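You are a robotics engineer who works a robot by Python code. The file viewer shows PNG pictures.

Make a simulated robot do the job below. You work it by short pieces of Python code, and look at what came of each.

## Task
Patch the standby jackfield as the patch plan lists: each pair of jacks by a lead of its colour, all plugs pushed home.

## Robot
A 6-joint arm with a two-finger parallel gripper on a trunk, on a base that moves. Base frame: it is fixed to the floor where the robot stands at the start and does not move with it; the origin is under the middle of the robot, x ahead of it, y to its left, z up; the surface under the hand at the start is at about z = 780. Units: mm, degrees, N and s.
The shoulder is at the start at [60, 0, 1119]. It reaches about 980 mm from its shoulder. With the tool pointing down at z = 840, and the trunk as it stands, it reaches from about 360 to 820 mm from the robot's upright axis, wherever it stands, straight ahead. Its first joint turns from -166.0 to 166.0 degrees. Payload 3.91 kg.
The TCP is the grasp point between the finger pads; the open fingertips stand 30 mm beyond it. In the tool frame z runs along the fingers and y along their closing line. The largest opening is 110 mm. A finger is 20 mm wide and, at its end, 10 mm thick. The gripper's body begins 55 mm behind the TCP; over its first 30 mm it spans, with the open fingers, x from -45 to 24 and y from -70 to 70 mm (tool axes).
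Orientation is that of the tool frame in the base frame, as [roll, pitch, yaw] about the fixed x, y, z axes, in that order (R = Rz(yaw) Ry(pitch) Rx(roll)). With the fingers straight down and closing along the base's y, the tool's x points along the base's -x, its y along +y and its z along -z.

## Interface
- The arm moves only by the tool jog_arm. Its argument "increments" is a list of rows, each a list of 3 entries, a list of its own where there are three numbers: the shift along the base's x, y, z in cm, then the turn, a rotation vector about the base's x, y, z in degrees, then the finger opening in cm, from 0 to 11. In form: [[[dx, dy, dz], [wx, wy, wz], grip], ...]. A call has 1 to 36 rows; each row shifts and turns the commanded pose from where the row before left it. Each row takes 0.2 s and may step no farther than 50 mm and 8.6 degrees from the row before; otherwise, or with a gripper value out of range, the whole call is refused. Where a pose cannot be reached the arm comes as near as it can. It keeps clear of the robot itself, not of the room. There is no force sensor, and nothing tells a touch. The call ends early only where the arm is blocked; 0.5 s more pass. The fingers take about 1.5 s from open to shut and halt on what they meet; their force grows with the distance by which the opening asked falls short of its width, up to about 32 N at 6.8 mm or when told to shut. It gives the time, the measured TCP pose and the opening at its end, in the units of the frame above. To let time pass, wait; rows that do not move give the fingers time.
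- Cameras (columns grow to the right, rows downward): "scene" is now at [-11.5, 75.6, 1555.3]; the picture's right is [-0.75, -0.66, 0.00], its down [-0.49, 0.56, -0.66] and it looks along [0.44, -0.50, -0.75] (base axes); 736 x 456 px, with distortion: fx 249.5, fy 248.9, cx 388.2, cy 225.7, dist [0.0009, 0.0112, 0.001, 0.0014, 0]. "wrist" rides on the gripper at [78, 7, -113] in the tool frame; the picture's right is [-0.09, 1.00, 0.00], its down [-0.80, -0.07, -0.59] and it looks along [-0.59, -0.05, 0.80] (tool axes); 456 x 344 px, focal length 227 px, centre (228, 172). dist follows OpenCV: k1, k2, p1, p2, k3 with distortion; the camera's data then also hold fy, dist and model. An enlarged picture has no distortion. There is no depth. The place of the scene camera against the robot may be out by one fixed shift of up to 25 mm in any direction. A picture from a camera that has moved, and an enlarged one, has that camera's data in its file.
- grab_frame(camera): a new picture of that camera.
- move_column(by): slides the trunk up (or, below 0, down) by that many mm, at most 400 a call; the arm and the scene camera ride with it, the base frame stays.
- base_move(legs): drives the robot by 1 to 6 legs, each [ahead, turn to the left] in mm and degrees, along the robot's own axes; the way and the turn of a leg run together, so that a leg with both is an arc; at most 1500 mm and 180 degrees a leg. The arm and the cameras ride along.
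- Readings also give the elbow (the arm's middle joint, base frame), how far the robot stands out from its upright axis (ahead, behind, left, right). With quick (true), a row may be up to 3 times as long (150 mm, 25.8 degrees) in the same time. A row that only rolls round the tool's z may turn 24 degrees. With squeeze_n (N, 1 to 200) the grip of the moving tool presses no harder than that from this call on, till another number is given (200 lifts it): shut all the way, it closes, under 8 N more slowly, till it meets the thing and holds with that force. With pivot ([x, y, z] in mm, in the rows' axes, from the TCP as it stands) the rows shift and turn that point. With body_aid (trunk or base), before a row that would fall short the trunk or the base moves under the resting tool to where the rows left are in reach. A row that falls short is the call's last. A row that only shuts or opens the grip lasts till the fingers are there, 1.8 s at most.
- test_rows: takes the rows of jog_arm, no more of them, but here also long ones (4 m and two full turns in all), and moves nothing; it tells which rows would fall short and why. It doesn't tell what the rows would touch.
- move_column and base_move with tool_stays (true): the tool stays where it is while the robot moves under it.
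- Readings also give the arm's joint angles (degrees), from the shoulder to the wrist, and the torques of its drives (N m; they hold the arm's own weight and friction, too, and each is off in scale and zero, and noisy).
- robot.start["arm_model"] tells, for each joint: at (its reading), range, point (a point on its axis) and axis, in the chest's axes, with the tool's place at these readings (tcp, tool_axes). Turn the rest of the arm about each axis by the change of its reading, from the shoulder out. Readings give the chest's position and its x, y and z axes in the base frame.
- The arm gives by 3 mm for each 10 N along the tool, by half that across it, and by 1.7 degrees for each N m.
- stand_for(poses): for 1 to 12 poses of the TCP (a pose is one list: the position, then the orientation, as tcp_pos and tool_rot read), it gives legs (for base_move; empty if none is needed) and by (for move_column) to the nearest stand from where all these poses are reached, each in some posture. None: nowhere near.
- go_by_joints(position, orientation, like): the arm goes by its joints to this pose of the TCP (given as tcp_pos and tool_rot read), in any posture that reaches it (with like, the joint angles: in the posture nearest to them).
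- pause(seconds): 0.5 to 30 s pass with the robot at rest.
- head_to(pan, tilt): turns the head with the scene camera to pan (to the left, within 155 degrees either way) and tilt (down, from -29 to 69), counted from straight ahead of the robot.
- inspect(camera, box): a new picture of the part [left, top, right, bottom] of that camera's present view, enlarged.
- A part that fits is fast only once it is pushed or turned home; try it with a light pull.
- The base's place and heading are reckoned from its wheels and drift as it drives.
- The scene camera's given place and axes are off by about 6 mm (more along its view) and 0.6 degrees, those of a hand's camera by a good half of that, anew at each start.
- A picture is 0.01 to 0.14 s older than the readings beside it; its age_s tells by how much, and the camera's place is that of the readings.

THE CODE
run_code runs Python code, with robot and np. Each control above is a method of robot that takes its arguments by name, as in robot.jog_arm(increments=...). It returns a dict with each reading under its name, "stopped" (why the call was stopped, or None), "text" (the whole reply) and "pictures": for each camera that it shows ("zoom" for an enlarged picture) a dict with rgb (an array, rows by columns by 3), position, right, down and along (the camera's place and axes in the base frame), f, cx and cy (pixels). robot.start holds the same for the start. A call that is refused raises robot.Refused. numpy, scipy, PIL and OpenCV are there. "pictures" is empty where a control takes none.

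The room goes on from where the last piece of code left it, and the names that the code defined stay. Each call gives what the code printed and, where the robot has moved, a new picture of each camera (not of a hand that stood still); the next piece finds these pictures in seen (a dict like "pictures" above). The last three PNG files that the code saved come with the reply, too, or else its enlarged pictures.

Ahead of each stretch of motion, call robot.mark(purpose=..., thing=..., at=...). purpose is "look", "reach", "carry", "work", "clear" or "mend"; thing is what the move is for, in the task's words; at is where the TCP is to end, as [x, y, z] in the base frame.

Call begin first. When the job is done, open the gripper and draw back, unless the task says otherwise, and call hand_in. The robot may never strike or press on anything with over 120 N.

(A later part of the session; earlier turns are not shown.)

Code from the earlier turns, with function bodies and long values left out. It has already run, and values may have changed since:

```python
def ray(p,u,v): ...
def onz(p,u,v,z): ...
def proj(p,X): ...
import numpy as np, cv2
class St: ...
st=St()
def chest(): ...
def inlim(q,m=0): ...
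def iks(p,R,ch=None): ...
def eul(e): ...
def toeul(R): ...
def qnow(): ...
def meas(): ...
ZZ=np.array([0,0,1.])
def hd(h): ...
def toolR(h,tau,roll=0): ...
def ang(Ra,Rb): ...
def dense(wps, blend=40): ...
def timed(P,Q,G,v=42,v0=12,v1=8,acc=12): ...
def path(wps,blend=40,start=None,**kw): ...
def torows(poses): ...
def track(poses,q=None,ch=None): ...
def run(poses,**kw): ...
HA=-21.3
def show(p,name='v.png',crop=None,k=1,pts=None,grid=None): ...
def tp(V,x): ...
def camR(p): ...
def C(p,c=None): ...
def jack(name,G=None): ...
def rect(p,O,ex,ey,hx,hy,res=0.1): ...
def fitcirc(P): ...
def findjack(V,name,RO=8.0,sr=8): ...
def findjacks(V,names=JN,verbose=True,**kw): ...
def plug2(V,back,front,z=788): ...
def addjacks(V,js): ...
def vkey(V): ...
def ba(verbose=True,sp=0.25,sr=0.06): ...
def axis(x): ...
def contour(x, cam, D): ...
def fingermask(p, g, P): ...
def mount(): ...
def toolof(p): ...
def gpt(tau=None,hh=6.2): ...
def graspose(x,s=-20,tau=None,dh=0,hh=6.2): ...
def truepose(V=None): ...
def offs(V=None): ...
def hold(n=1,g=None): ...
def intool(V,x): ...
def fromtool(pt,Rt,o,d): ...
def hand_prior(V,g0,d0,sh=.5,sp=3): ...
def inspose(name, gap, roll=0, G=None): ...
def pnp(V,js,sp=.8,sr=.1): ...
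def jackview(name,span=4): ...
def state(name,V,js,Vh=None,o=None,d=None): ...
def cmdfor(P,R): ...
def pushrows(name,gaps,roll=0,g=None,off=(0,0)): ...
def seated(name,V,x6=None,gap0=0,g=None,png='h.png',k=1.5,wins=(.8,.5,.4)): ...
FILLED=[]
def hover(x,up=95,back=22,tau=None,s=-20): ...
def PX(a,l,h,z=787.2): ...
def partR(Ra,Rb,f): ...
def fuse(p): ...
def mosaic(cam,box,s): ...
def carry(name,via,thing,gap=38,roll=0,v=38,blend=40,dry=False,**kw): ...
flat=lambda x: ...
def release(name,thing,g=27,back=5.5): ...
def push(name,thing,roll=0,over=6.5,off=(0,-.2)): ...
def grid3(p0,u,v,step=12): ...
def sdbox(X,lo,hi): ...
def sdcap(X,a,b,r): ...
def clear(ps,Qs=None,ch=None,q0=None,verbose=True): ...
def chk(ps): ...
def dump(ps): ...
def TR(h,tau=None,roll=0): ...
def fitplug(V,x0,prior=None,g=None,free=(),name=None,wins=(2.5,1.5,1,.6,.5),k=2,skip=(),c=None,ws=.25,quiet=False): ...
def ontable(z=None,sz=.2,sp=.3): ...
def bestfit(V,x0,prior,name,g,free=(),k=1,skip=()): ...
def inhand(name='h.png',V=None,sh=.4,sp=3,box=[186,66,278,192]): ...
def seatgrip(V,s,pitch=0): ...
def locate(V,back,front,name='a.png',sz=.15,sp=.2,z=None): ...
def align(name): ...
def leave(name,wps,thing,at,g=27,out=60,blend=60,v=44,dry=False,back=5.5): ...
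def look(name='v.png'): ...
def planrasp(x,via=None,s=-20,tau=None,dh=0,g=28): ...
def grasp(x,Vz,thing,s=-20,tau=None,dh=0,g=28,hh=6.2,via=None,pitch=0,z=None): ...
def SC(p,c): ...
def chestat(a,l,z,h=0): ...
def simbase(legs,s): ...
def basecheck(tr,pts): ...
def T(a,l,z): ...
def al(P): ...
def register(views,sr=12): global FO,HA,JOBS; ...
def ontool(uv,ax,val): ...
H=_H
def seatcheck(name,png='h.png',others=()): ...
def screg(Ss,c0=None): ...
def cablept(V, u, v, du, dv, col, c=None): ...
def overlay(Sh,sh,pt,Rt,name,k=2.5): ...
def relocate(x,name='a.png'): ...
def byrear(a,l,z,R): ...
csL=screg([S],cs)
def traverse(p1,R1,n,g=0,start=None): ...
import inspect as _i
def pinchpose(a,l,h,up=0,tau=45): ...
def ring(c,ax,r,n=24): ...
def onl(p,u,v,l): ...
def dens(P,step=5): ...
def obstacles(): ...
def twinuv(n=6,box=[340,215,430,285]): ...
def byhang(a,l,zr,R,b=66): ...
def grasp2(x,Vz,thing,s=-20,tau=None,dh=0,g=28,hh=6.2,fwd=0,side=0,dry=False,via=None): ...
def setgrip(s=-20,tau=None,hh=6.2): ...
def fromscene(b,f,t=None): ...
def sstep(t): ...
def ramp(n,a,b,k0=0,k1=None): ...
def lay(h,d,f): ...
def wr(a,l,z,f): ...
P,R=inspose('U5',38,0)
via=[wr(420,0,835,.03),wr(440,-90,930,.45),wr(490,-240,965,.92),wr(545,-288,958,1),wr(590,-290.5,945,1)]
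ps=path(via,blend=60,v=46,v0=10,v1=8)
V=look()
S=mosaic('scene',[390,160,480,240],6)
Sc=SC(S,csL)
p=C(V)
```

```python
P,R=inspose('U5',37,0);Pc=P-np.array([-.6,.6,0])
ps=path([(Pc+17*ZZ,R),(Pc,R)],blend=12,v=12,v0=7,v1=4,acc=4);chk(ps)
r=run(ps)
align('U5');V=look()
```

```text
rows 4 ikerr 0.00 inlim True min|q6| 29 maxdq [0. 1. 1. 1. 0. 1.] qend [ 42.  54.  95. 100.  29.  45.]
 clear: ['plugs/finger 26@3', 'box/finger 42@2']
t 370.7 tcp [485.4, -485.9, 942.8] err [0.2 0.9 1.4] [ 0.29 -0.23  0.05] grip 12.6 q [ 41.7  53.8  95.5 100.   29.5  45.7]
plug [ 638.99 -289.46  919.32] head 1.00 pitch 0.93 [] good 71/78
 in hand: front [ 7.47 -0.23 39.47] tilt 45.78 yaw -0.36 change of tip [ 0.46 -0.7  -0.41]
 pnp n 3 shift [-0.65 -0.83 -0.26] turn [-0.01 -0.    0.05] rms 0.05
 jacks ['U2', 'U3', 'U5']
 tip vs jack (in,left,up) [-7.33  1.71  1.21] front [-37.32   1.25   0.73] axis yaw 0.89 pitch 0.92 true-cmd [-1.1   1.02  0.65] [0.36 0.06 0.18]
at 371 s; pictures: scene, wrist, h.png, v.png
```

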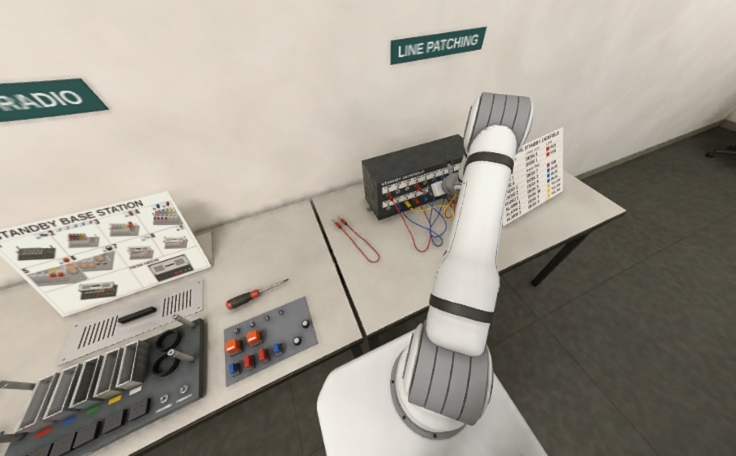

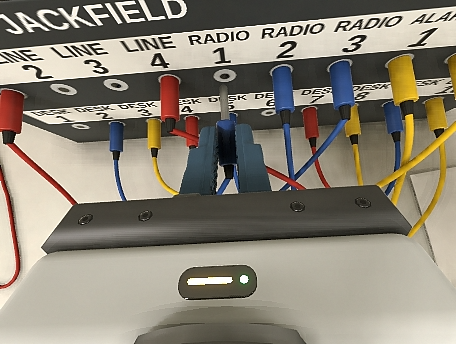

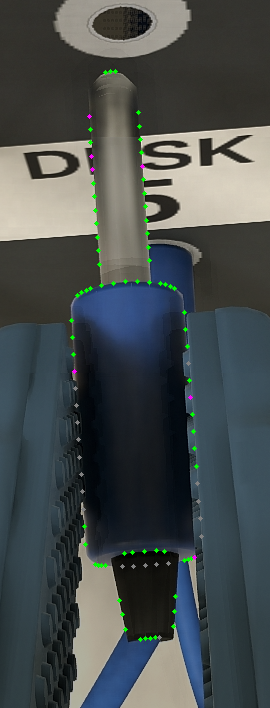

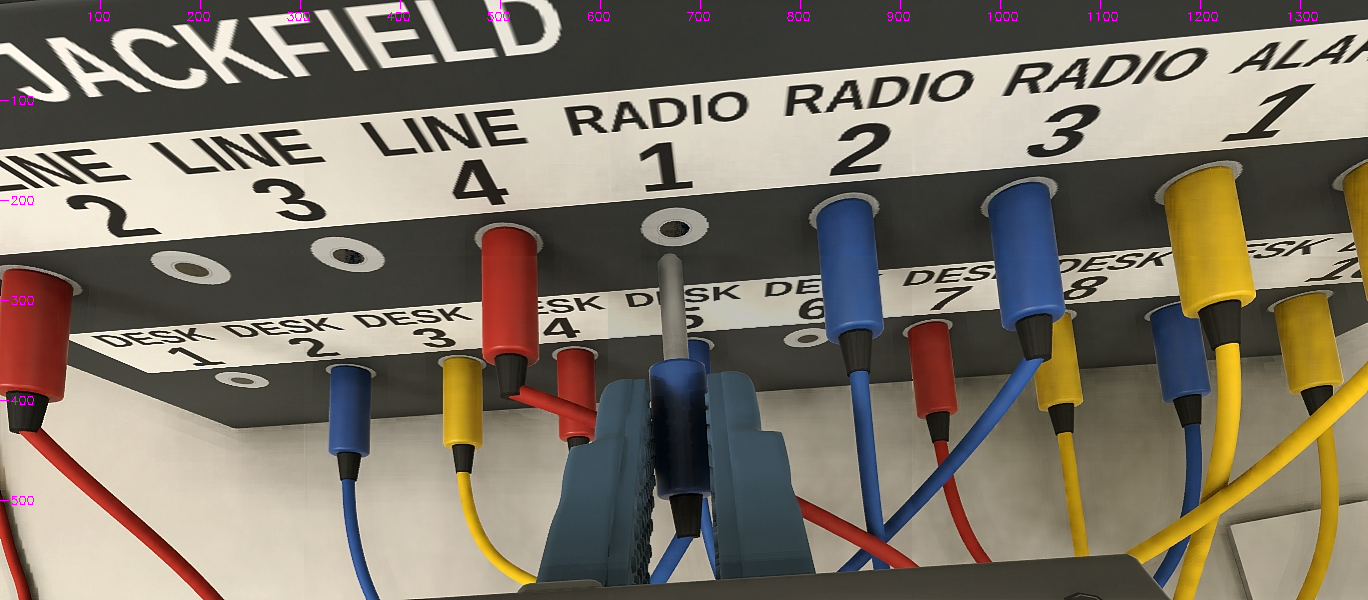

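```python
V=push('U5','push blue plug into RADIO 1',over=8.5)
for n in ('U4','U6','U5'): seated(n,V,None,gap0=-.5,g=st.r['grip_width'],png=None,wins=(1.5,.8,.5,.4))
show(V,'v.png',k=0.6,grid=200)
S=mosaic('scene',[320,195,430,285],6);Sc=SC(S,csL);show(S,'s.png',k=1.5,grid=50)
```

```text
t 372.8 tcp [519.9, -499.6, 941.1] err [-8.4  3.9  0.1] [ 0.24  0.63 -0.16] grip 12.6 q [38.5 56.3 88.6 93.6 25.2 55.9]
 pnp n 4 shift [-0.33  0.02  0.56] turn [-0.08  0.02 -0.05] rms 0.11
plug [ 676.13 -291.59  918.27] head -0.56 pitch 0.42 [] good 45/45
  U5 GAP -0.50 by hand -0.52 ['D1', 'D6', 'U2', 'U3'] true-cmd [-8.87  1.46  1.01] torques [-8.04, -27.11, 0.23, -13.09, 1.3, 1.9, -0.01]
plug [ 676.57 -248.69  918.22] head -0.56 pitch 1.70 [] good 50/52
  U4 gap -0.99 left/up [-0.1  -0.09]
plug [ 676.57 -334.39  918.  ] head 0.46 pitch 2.55 [] good 64/65
  U6 gap -0.89 left/up [ 0.06 -0.32]
plug [ 676.65 -291.4   918.16] head -0.35 pitch 1.05 [] good 56/56
  U5 gap -1.02 left/up [ 0.12 -0.16]
at 373 s; pictures: scene, wrist, h.png, v.png, s.png
```

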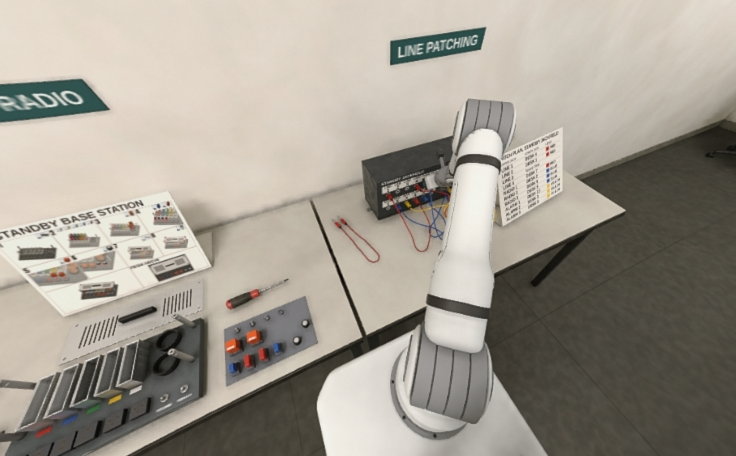

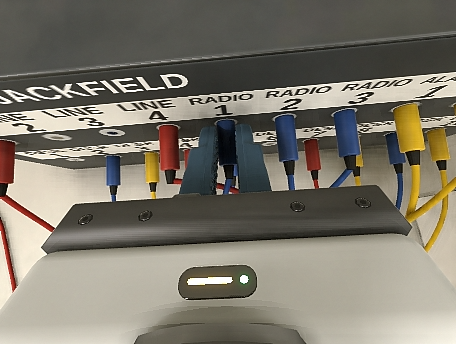

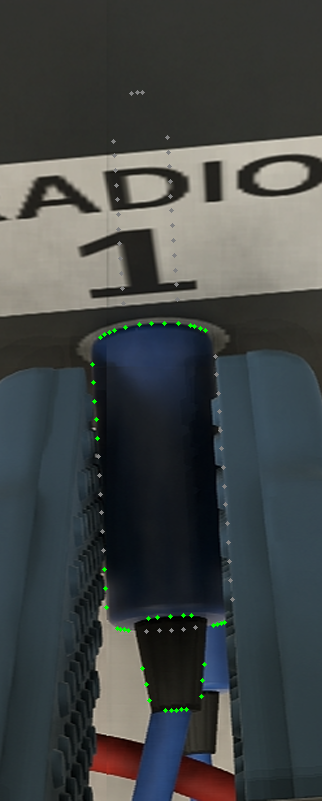

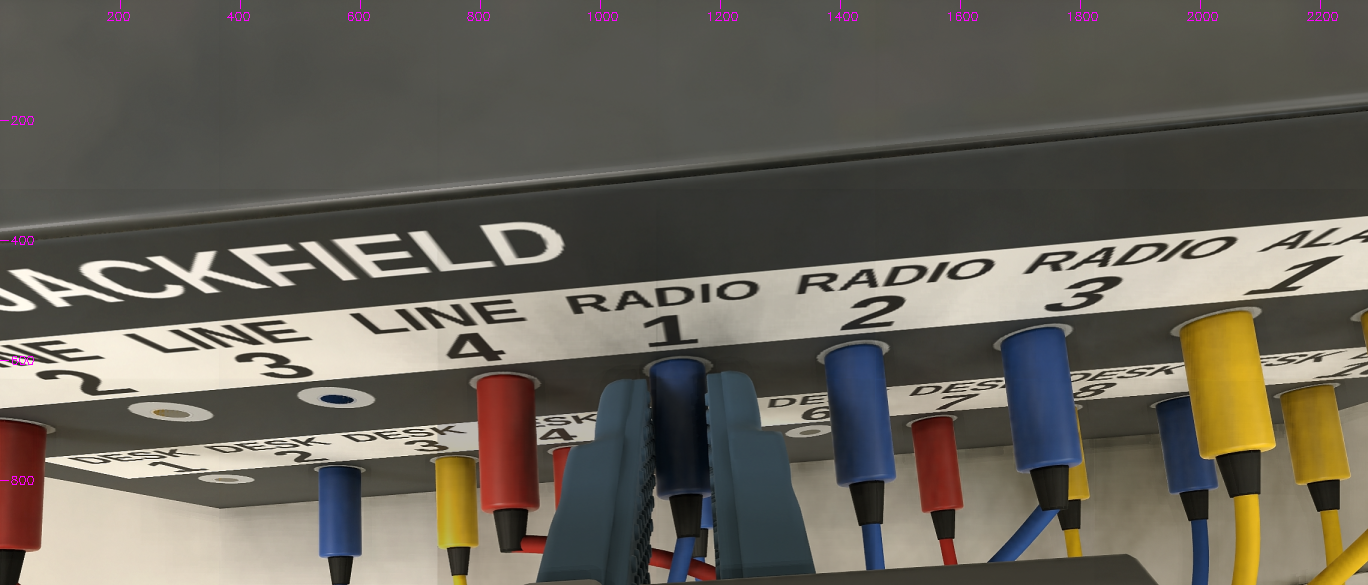

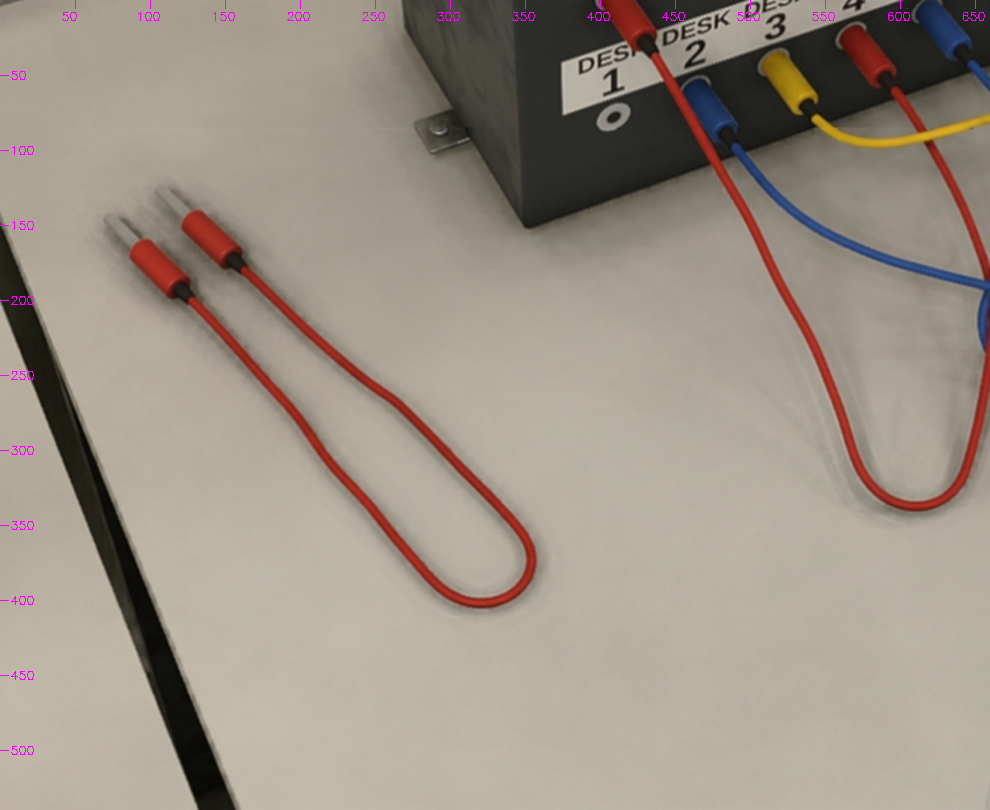

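```python
FILLED.append('U5')
xr1=fromscene((154,170),(128,147),(108,127));xr2=fromscene((118,190),(93,165),(74,146))
x=xr1.copy()
Ph,Rh=hover(x,up=68,back=22)
Ph=Ph+3*hd(x[3]-90)
wps=[(T(560,-200,985),TR(8,44),22),(T(610,10,945),TR(18,44),21),(Ph,Rh,20)]
ps=leave('U5',wps,'',Ph,g=23,back=8.5,out=55,dry=True,blend=90,v=49)
P,R=graspose(x);Qs,_=track(ps+path([(P,R,20)],start=ps[-1]));print(np.round(Qs[-1]))
```

```text
[747.4  73.4 786.9] 17.2
[741.7 101.9 786.9] 16.3
rows 16 ikerr 0.00 inlim True min|q6| 26 maxdq [5. 4. 7. 6. 2. 6.] qend [  8.  58. 102. 139.  28.  18.]
 clear: ['plugs/finger -8@0', 'box/finger 5@1', 'u1s/finger 37@8']
 clear: ['plugs/finger 11@0', 'box/finger 24@0', 'u1s/finger 37@5']
0 [ 644. -293.  941.] [ 501. -290. 1087.] [39. 56. 89. 95. 26. 54.]
1 [ 644. -293.  941.] [ 501. -290. 1087.] [39. 56. 89. 95. 26. 54.]
2 [ 638. -293.  947.] [ 494. -290. 1094.] [39. 55. 90. 95. 26. 54.]
3 [ 624. -292.  961.] [ 480. -290. 1108.] [40. 53. 93. 95. 26. 53.]
4 [ 604. -272.  973.] [ 461. -275. 1119.] [40. 49. 99. 97. 28. 49.]
5 [ 584. -237.  980.] [ 442. -247. 1127.] [ 39.  46. 106. 101.  29.  43.]
6 [ 575. -193.  979.] [ 433. -212. 1127.] [ 37.  43. 111. 106.  30.  36.]
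7 [ 575. -149.  974.] [ 434. -175. 1122.] [ 33.  42. 115. 111.  31.  31.]
8 [ 582. -106.  967.] [ 443. -137. 1115.] [ 28.  43. 117. 117.  31.  26.]
9 [593. -64. 959.] [ 455.  -99. 1106.] [ 24.  43. 118. 123.  31.  23.]
10 [608. -24. 946.] [ 471.  -64. 1094.] [ 19.  45. 117. 129.  31.  20.]
11 [631.   9. 928.] [ 494.  -33. 1075.] [ 14.  48. 114. 134.  31.  18.]
12 [655.  34. 909.] [ 518.  -10. 1055.] [ 11.  52. 110. 137.  30.  18.]
13 [676.  44. 892.] [ 539.    1. 1037.] [  9.  56. 106. 138.  29.  18.]
14 [689.  51. 881.] [ 551.    8. 1027.] [  8.  58. 103. 139.  28.  18.]
15 [695.  54. 877.] [ 556.   11. 1022.] [  8.  58. 102. 139.  28.  18.]
[  7.  68.  93. 143.  29.  16.]
at 373 s; pictures: none, as the robot has not moved
```

```python
leave('U5',wps,'first plug of the last red lead',graspose(x)[0],g=23,back=8.5,out=55,blend=90,v=49)
V=look()
```

```text
rows 16 ikerr 0.00 inlim True min|q6| 26 maxdq [5. 4. 7. 6. 2. 6.] qend [  8.  58. 102. 139.  28.  18.]
 clear: ['plugs/finger -8@0', 'box/finger 5@1', 'u1s/finger 37@8']
 clear: ['plugs/finger 11@0', 'box/finger 24@0', 'u1s/finger 37@5']
t 376.7 tcp [689.8, -190.8, 877.6] err [ 0.4  3.  -0.1] [-0.05  0.3   0.02] grip 20.6 q [  7.7  58.1 102.1 139.7  27.8  18.1]
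at 377 s; pictures: scene, wrist, v.png
```

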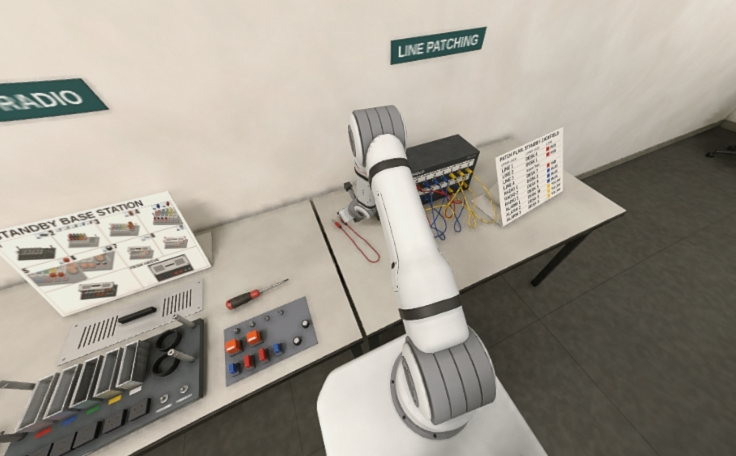

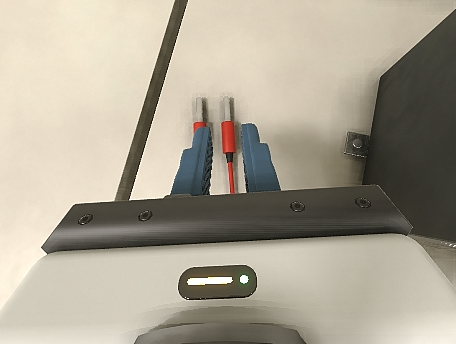

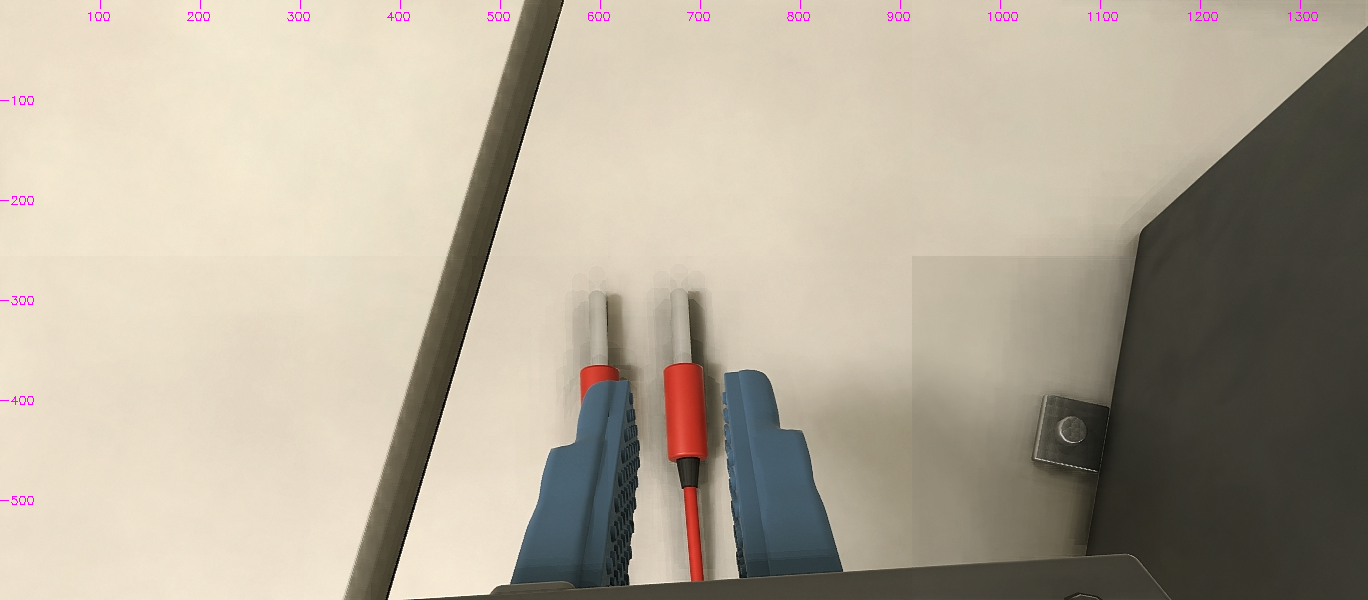

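```python
x,Vz=locate(V,(687,456),(683,365))
print(al(offs(Vz)[0]))
xg=x.copy();xg[:3]+=0.4*hd(x[3]-90)
grasp(xg,Vz,'first plug of the last red lead',s=-20.5,g=20)
V=look()
```

```text
plug [747.5   75.24 786.83] head 16.77 pitch 0.13 [] good 87/92
[-1.76  3.47 -0.35]
rows 5 ikerr 0.00 inlim True min|q6| 28 maxdq [0. 3. 3. 1. 0. 1.] qend [  7.  68.  93. 143.  29.  16.]
 clear: ['table/body 36@4']
t 378.7 tcp [712.0, -192.9, 810.1] err [-0.1  1.4  0.3] [-0.12  0.09  0.07] grip 12.5 q [  6.6  68.3  92.9 143.5  28.9  15.7]
plug [747.75  73.99 786.43] head 16.92 pitch 0.05 [29.64] good 65/70
 in hand [ 7.14 -0.08 39.2 ] [ 0.7  -0.    0.71] grip point [-7.31 -0.06 24.66] plug z 786.9 ls 29.64
at 379 s; pictures: scene, wrist, a.png, h.png, v.png
```

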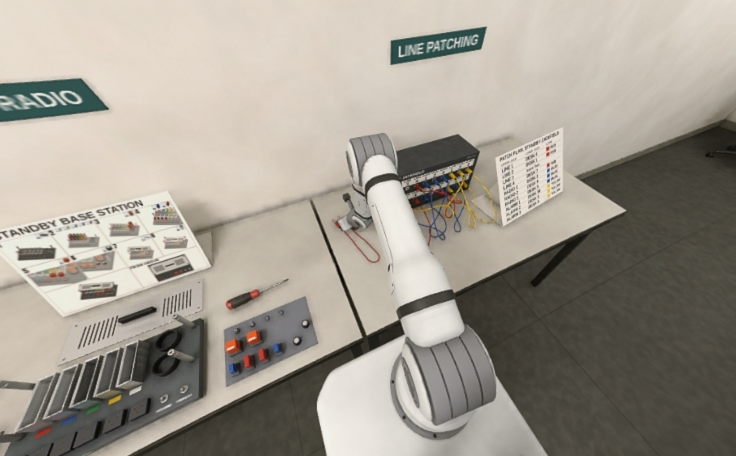

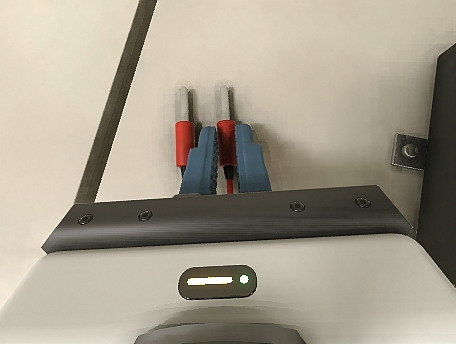

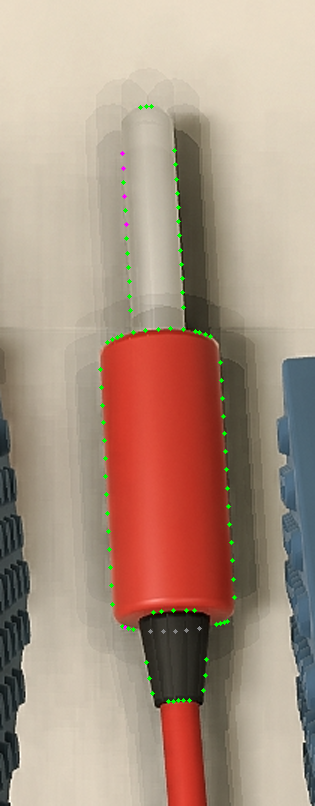

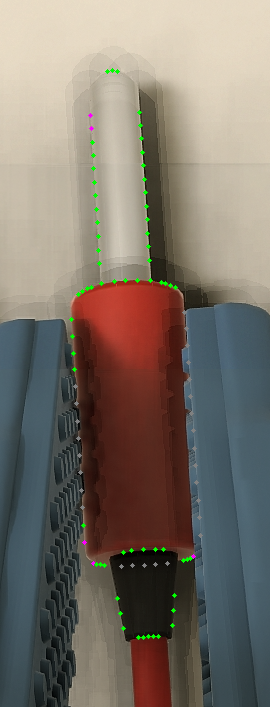

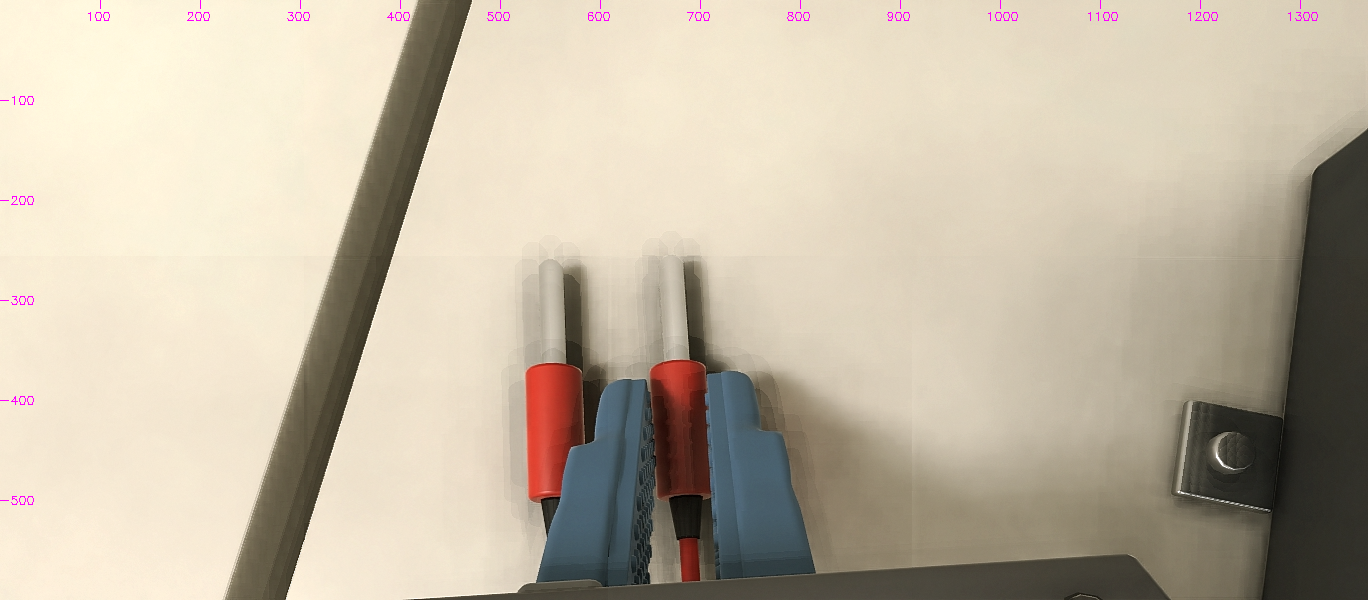

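```python
EXTRA={'u1s':dens(np.array([T(634,-120,918),T(590,-130,882),T(550,-139,849),T(475,-152,785)]))}
for roll in (0,-4,-8,-12):
    pp=[(*inspose('D1',gp,roll),g_) for gp,g_ in ((50,13),(38,13),(15,13),(0,13),(0,22))]
    Qs,E=track(path(pp[:1]));Q2,_=track(pp,Qs[-1]);print(roll,np.round(Q2[0]),np.round(Q2[1]),np.round(Q2[-1]));clear(pp,Q2)
for dz in (-60,-120):
  ch=chest();print(type(ch),len(ch)) if dz==-60 else None
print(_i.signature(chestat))
```

```text
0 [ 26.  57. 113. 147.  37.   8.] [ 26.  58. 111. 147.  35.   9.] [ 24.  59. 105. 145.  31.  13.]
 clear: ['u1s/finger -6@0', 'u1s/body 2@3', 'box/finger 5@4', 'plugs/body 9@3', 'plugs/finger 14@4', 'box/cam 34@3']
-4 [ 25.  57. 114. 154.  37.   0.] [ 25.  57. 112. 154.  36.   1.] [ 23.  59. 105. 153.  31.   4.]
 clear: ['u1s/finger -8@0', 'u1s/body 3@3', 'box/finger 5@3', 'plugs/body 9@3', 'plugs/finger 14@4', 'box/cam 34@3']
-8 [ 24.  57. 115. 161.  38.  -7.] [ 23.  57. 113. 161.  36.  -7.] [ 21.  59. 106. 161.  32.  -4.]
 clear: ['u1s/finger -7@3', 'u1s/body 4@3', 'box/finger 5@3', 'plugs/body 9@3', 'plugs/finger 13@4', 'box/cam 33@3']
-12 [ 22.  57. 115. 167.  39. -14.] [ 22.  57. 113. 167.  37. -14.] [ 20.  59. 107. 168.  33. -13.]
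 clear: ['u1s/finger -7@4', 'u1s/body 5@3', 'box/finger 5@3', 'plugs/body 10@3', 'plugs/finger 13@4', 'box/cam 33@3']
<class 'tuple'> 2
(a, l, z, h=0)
at 379 s; pictures: none, as the robot has not moved
```

```python
roll=-6
P,R=inspose('D1',38,roll);Ra=st.R.copy()
via=[wr(697,56,822,.05),wr(625,12,862,.35),wr(575,-70,850,.85)]
ps=carry('D1',via,'',roll=roll,dry=True,blend=44,v=32)
```

```text
rows 12 ikerr 0.00 inlim True min|q6| 29 maxdq [3. 4. 5. 3. 2. 3.] qend [ 24.  57. 112. 157.  36.  -3.]
 clear: ['u1s/finger -1@10', 'plugs/finger 27@11', 'u1s/body 28@11', 'box/finger 43@11']
[773.85  78.7  795.58] [574.03  19.14 962.33] [  7.  67.  94. 143.  29.  16.]
[765.8   74.44 813.05] [565.25  17.72 979.92] [  7.  64.  97. 145.  29.  15.]
[746.57  61.61 831.38] [544.51  11.3  998.49] [  8.  61. 102. 147.  30.  12.]
[725.09  46.42 845.17] [ 521.55    3.23 1012.47] [  9.  58. 107. 150.  32.   8.]
[703.84  26.97 854.21] [ 498.75   -7.51 1021.65] [ 11.  56. 112. 153.  34.   5.]
[684.94   2.68 857.49] [ 478.38  -21.25 1024.95] [ 13.  54. 115. 155.  35.   2.]
[669.32 -24.66 855.24] [ 461.61  -36.95 1022.55] [ 16.  54. 117. 157.  37.  -0.]
[656.46 -53.39 851.51] [ 448.13  -54.53 1018.5 ] [ 19.  55. 118. 159.  38.  -3.]
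[648.08 -83.5  847.5 ] [ 439.59  -74.99 1014.08] [ 22.  55. 118. 159.  39.  -4.]
[ 649.84 -112.24  843.17] [ 441.46  -96.44 1009.34] [ 24.  56. 116. 158.  38.  -4.]
[ 662.41 -119.24  841.17] [ 454.08 -101.86 1007.25] [ 24.  57. 113. 157.  36.  -3.]
[ 667.86 -119.23  840.73] [ 459.54 -101.86 1006.81] [ 24.  57. 112. 157.  36.  -3.]
at 379 s; pictures: none, as the robot has not moved
```

```python
carry('D1',via,'red plug to DESK 1',roll=roll,blend=44,v=32)
align('D1');V=look()
S=mosaic('scene',[315,175,475,325],4);Sc=SC(S,csL);show(S,'s.png',k=1.5,grid=50)
```

```text
rows 12 ikerr 0.00 inlim True min|q6| 29 maxdq [3. 4. 5. 3. 2. 3.] qend [ 24.  57. 112. 157.  36.  -3.]
 clear: ['u1s/finger -1@10', 'plugs/finger 27@11', 'u1s/body 28@11', 'box/finger 43@11']
t 381.5 tcp [544.9, -322.2, 863.6] err [-0.6  0.2 -0. ] [ 0.22  0.04 -0.19] grip 12.5 q [ 23.8  57.  112.7 157.5  35.7  -2.6]
plug [ 637.67 -119.05  840.63] head 0.09 pitch 0.90 [] good 66/74
 in hand: front [ 7.18 -0.17 39.34] tilt 45.81 yaw -0.22 change of tip [ 0.41 -0.16 -0.24]
 pnp n 1 shift [-0.25 -0.14 -0.15] turn [-0.01  0.    0.  ] rms 0.00
 jacks ['D1']
 tip vs jack (in,left,up) [-8.04  0.66  0.52] front [-38.04   0.65   0.05] axis yaw 0.02 pitch 0.90 true-cmd [-0.54  0.02 -0.11] [ 0.24  0.09 -0.22]
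at 382 s; pictures: scene, wrist, h.png, v.png, s.png
```

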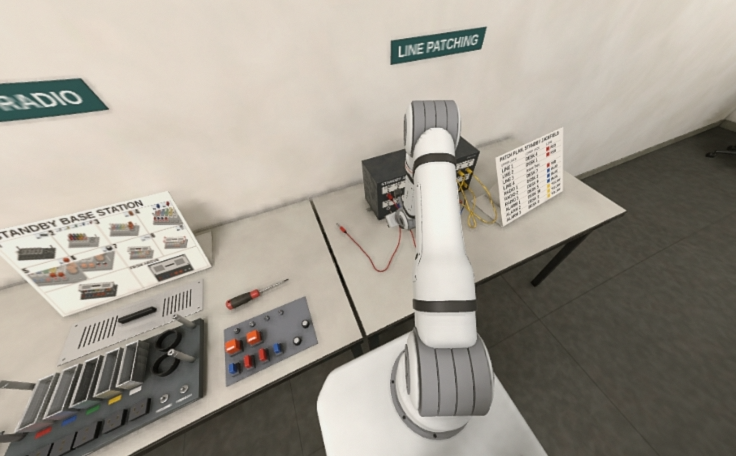

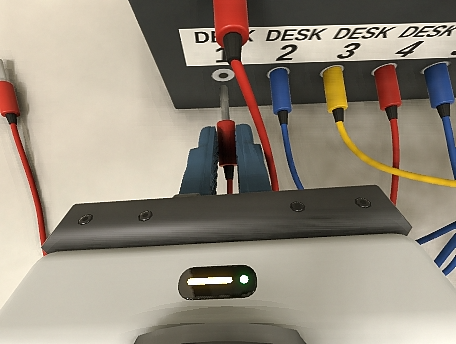

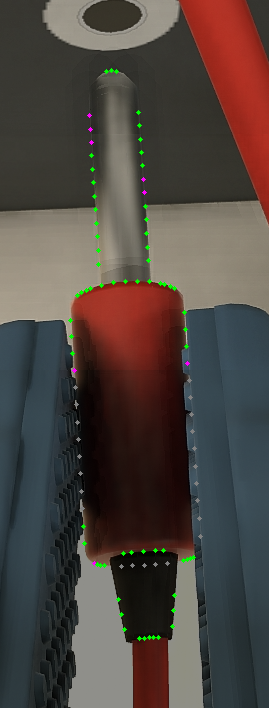

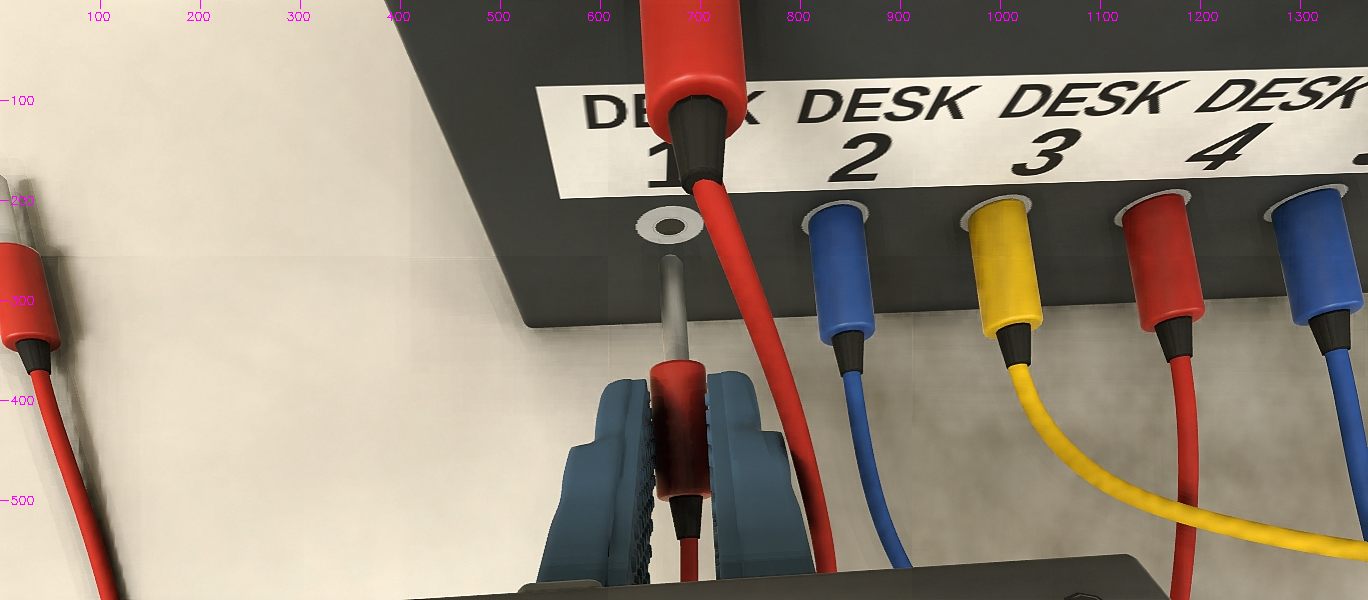

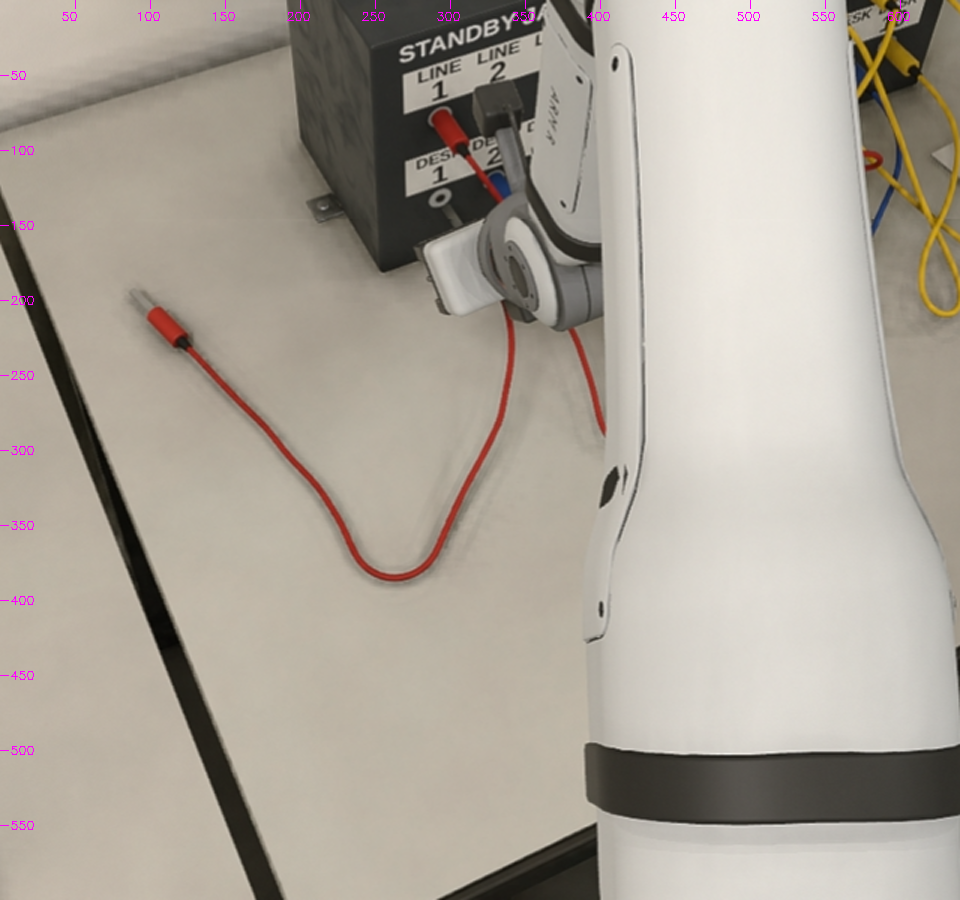

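```python
V=push('D1','push red plug into DESK 1',roll=roll,over=8.5)
for n in ('D2','D3','U1'): seated(n,V,None,gap0=-.5,g=st.r['grip_width'],png=None,wins=(1.5,.8,.5,.4))
show(V,'v.png',k=0.6,grid=200)
S=mosaic('scene',[320,195,430,285],6);Sc=SC(S,csL);show(S,'s.png',k=1.5,grid=50)
```

```text
t 383.8 tcp [582.6, -335.8, 863.5] err [-6.6  3.5 -0.4] [ 0.23  0.64 -0.35] grip 12.5 q [ 21.5  58.6 105.2 157.7  28.6  -0.3]
 pnp n 1 shift [-0.36 -1.42  0.53] turn [0.   0.01 0.01] rms 0.01
plug [ 675.89 -119.62  840.44] head -0.34 pitch 0.61 [] good 24/24
  D1 GAP -0.45 by hand -0.50 ['U2'] true-cmd [-8.29  0.45  0.11] torques [-6.2, -26.8, 0.25, -10.45, -0.31, 3.08, -0.06]
plug [ 676.3  -161.36  840.11] head 0.72 pitch 1.71 [] good 65/65
  D2 gap -0.82 left/up [ 1.37 -0.32]
plug [ 676.36 -204.23  840.08] head 0.90 pitch 0.88 [] good 65/65
  D3 gap -0.83 left/up [ 1.44 -0.35]
plug [ 676.39 -118.38  917.73] head -0.02 pitch 1.03 [] good 60/64
  U1 gap -0.95 left/up [ 1.43 -0.59]
at 384 s; pictures: scene, wrist, h.png, v.png, s.png
```

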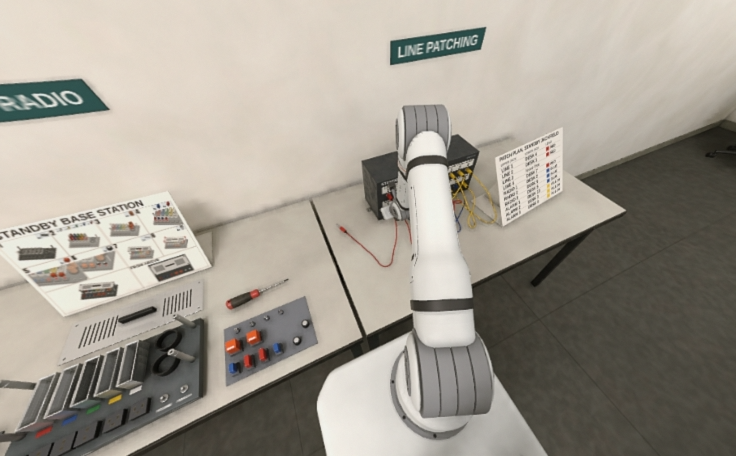

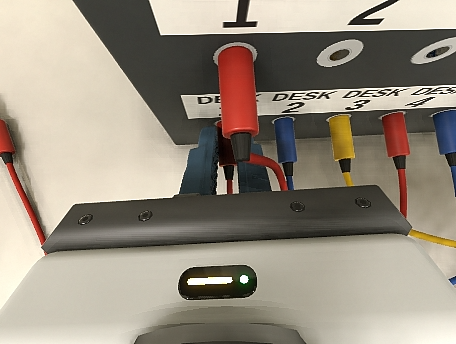

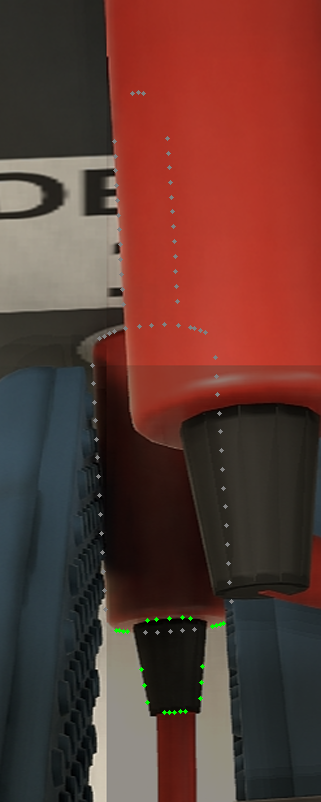

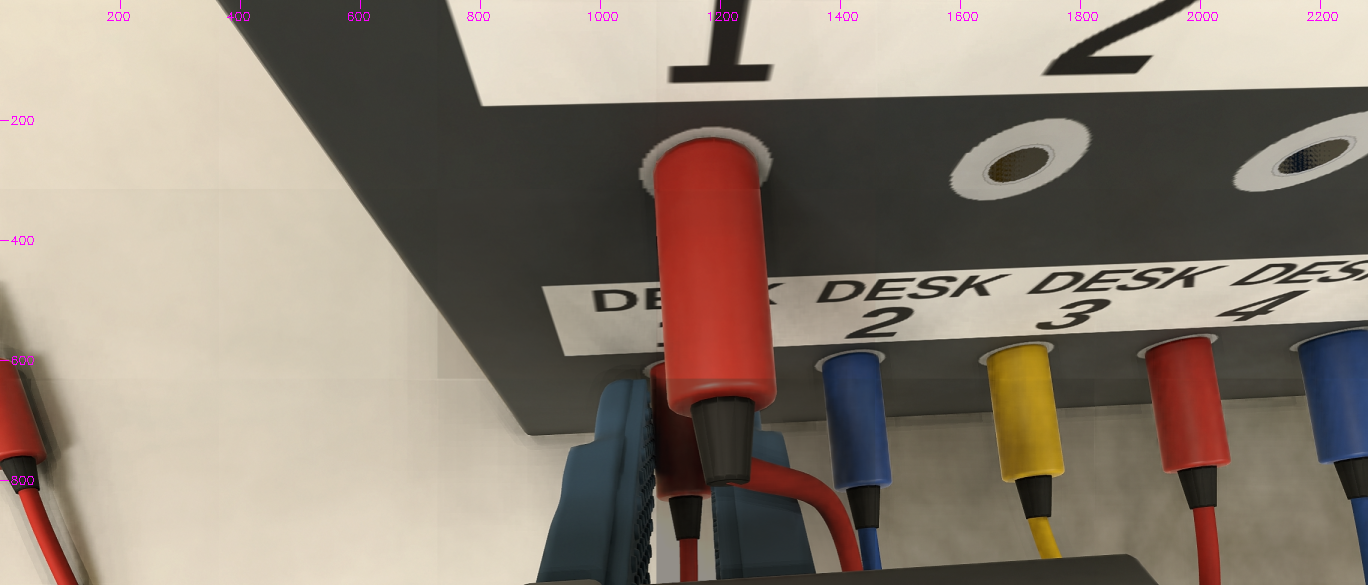

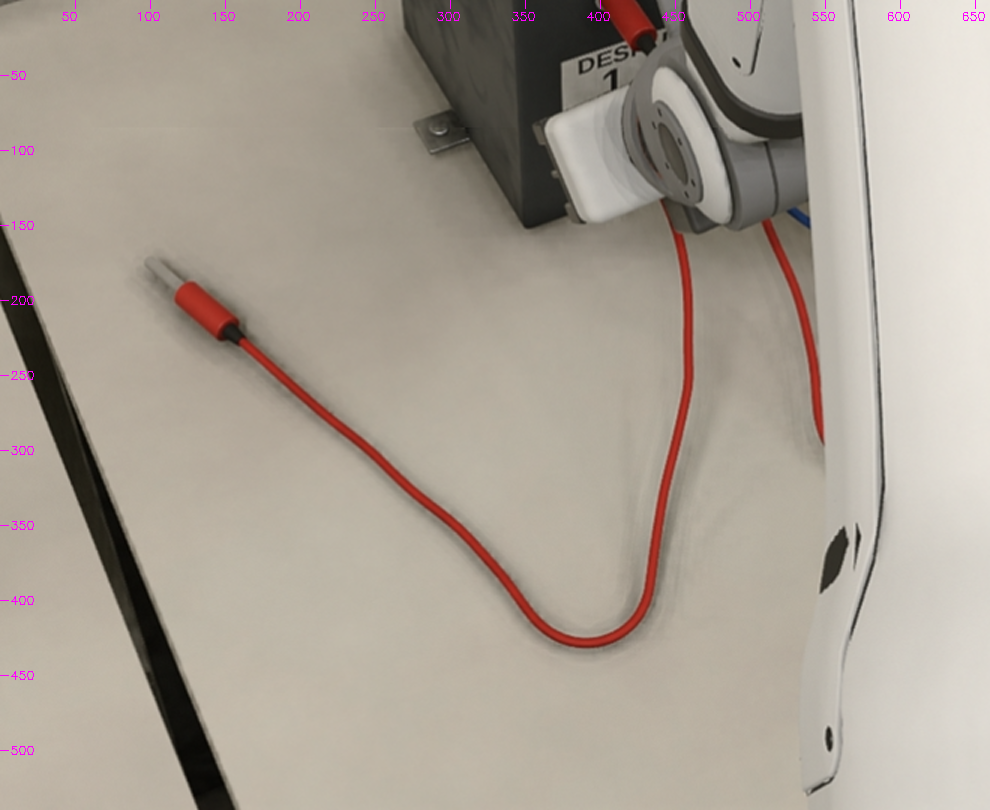

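```python
FILLED.append('D1')
x=fromscene((152,220),(123,193),(98,173))
Ph,Rh=hover(x,up=66,back=22)
wps=[(T(595,-40,905),TR(8,45),24),(Ph,Rh,26)]
ps=leave('D1',wps,'',Ph,g=21,back=8.2,out=52,dry=True,blend=50,v=44)
```

```text
[707.1  90.5 786.9] 19.8
rows 11 ikerr 0.00 inlim True min|q6| 30 maxdq [4. 3. 4. 5. 2. 4.] qend [  7.  57. 109. 143.  33.  12.]
 clear: ['plugs/finger -7@0', 'u1s/finger -4@0', 'u1s/body 4@0', 'box/finger 4@1', 'plugs/body 7@0', 'box/cam 31@0']
 clear: ['u1s/finger -2@0', 'plugs/finger 12@0', 'box/finger 25@0', 'u1s/body 34@0', 'plugs/body 35@0']
0 [ 644. -117.  863.] [ 501. -102. 1009.] [ 22.  59. 105. 157.  30.  -0.]
1 [ 644. -117.  863.] [ 501. -102. 1009.] [ 22.  59. 105. 157.  30.  -0.]
2 [ 637. -117.  870.] [ 494. -101. 1016.] [ 22.  58. 107. 157.  30.  -0.]
3 [ 623. -115.  884.] [ 480.  -99. 1030.] [ 22.  55. 110. 157.  31.  -1.]
4 [607. -91. 898.] [ 463.  -86. 1044.] [ 22.  52. 115. 153.  33.   2.]
5 [602. -52. 902.] [ 458.  -65. 1048.] [ 19.  51. 117. 148.  34.   6.]
6 [611. -12. 897.] [ 469.  -39. 1042.] [ 16.  52. 117. 146.  35.   9.]
7 [629.  23. 888.] [ 489.  -13. 1033.] [ 12.  54. 114. 145.  34.  10.]
8 [642.  49. 881.] [ 504.    6. 1026.] [  9.  55. 111. 144.  33.  11.]
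9 [651.  65. 877.] [ 514.   18. 1022.] [  8.  56. 110. 143.  33.  12.]
10 [654.  71. 875.] [ 518.   22. 1020.] [  7.  57. 109. 143.  33.  12.]
at 384 s; pictures: none, as the robot has not moved
```

```python
leave('D1',wps,'second plug of the red lead in DESK 1',graspose(x)[0],g=21,back=8.2,out=52,blend=50,v=44)
V=look()
```

```text
rows 11 ikerr 0.00 inlim True min|q6| 30 maxdq [4. 3. 4. 5. 2. 4.] qend [  7.  57. 109. 143.  33.  12.]
 clear: ['plugs/finger -7@0', 'u1s/finger -4@0', 'u1s/body 4@0', 'box/finger 4@1', 'plugs/body 7@0', 'box/cam 31@0']
 clear: ['u1s/finger -2@0', 'plugs/finger 12@0', 'box/finger 25@0', 'u1s/body 34@0', 'plugs/body 35@0']
t 386.8 tcp [658.7, -162.7, 876.7] err [1.1 0.5 1. ] [ 0.21 -0.3  -0.05] grip 25.4 q [  7.2  56.3 109.3 142.8  32.9  12.6]
at 387 s; pictures: scene, wrist, v.png
```

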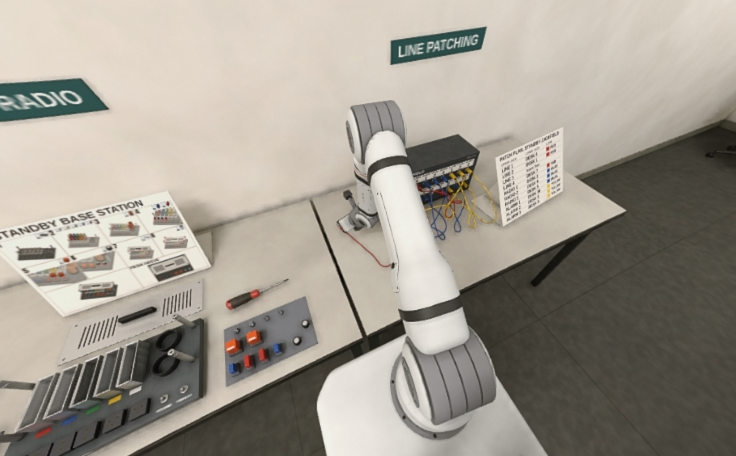

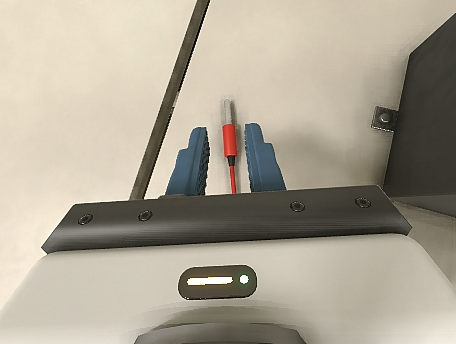

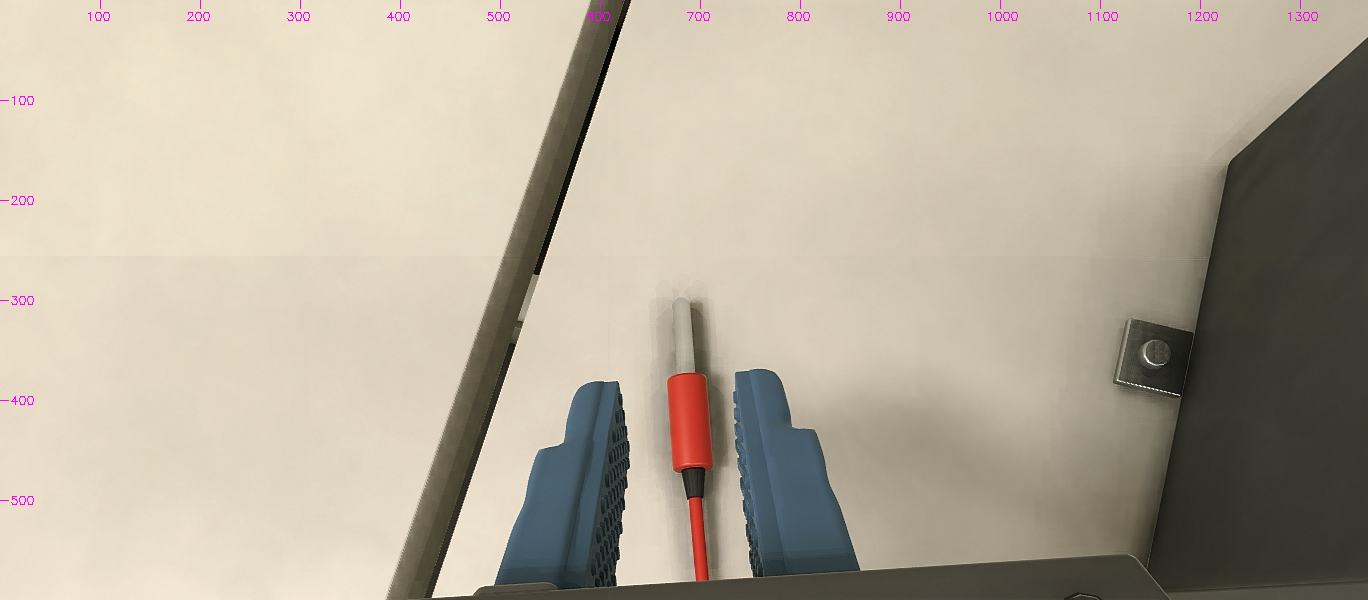

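```python
x,Vz=locate(V,(693,467),(687,375))
grasp(x,Vz,'second plug of the red lead in DESK 1',s=-21,g=26)
P,R=inspose('U2',38,0);Ra=st.R.copy()
via=[wr(655,70,830,.03),wr(575,10,925,.35),wr(540,-110,955,.85),wr(550,-160,940,1)]
ps=carry('U2',via,'',dry=True,blend=50,v=40)
```

```text
plug [706.31  92.5  786.92] head 20.00 pitch 0.24 [] good 86/92
rows 5 ikerr 0.00 inlim True min|q6| 33 maxdq [0. 3. 3. 1. 0. 1.] qend [  6.  66. 101. 145.  34.  10.]
 clear: ['table/body 36@4']
t 388.9 tcp [677.7, -161.5, 808.7] err [ 0.9  1.8 -0.2] [0.1  0.07 0.07] grip 12.3 q [  6.2  66.1 101.  145.   33.6  10.4]
plug [705.26  93.43 786.02] head 20.24 pitch 0.06 [29.74] good 63/70
 in hand [ 9.87 -0.03 40.16] [0.71 0.   0.7 ] grip point [-5.06 -0.05 25.39] plug z 786.5 ls 29.74
rows 13 ikerr 0.00 inlim True min|q6| 29 maxdq [4. 5. 5. 3. 1. 2.] qend [ 30.  48. 111. 131.  29.  22.]
 clear: ['plugs/finger 26@12', 'u1s/finger 29@12']
[731.2   98.97 796.51] [533.91  28.03 963.57] [  6.  65. 102. 145.  34.  10.]
[724.94  94.73 816.91] [527.17  25.14 983.98] [  7.  62. 105. 145.  33.  11.]
[709.28  81.82 844.16] [ 510.1    16.41 1011.24] [  8.  57. 110. 145.  34.  10.]
[687.99  63.51 872.85] [ 486.96    4.09 1039.94] [ 10.  52. 115. 145.  34.  10.]
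[665.81  43.38 899.86] [ 462.96   -9.48 1066.97] [ 12.  47. 121. 145.  34.  10.]
[646.65  14.73 922.09] [ 441.81  -29.61 1089.23] [ 16.  43. 124. 143.  34.  10.]
[633.1  -22.65 936.13] [ 426.31  -56.62 1103.31] [ 20.  41. 126. 141.  34.  12.]
[623.04 -63.27 945.14] [ 414.79  -86.27 1112.37] [ 24.  40. 126. 138.  33.  14.]
[ 617.67 -105.61  948.55] [ 408.56 -117.95 1115.83] [ 29.  40. 124. 135.  32.  16.]
[ 626.16 -144.59  938.7 ] [ 416.76 -148.27 1106.04] [ 32.  42. 120. 132.  31.  18.]
[ 645.18 -161.71  924.14] [ 435.77 -162.15 1091.5 ] [ 32.  46. 115. 131.  30.  20.]
[ 661.97 -162.17  919.09] [ 452.56 -162.61 1086.45] [ 31.  47. 112. 131.  29.  22.]
[ 667.91 -162.16  918.62] [ 458.49 -162.61 1085.97] [ 30.  48. 111. 131.  29.  22.]
at 389 s; pictures: scene, wrist, a.png, h.png
```

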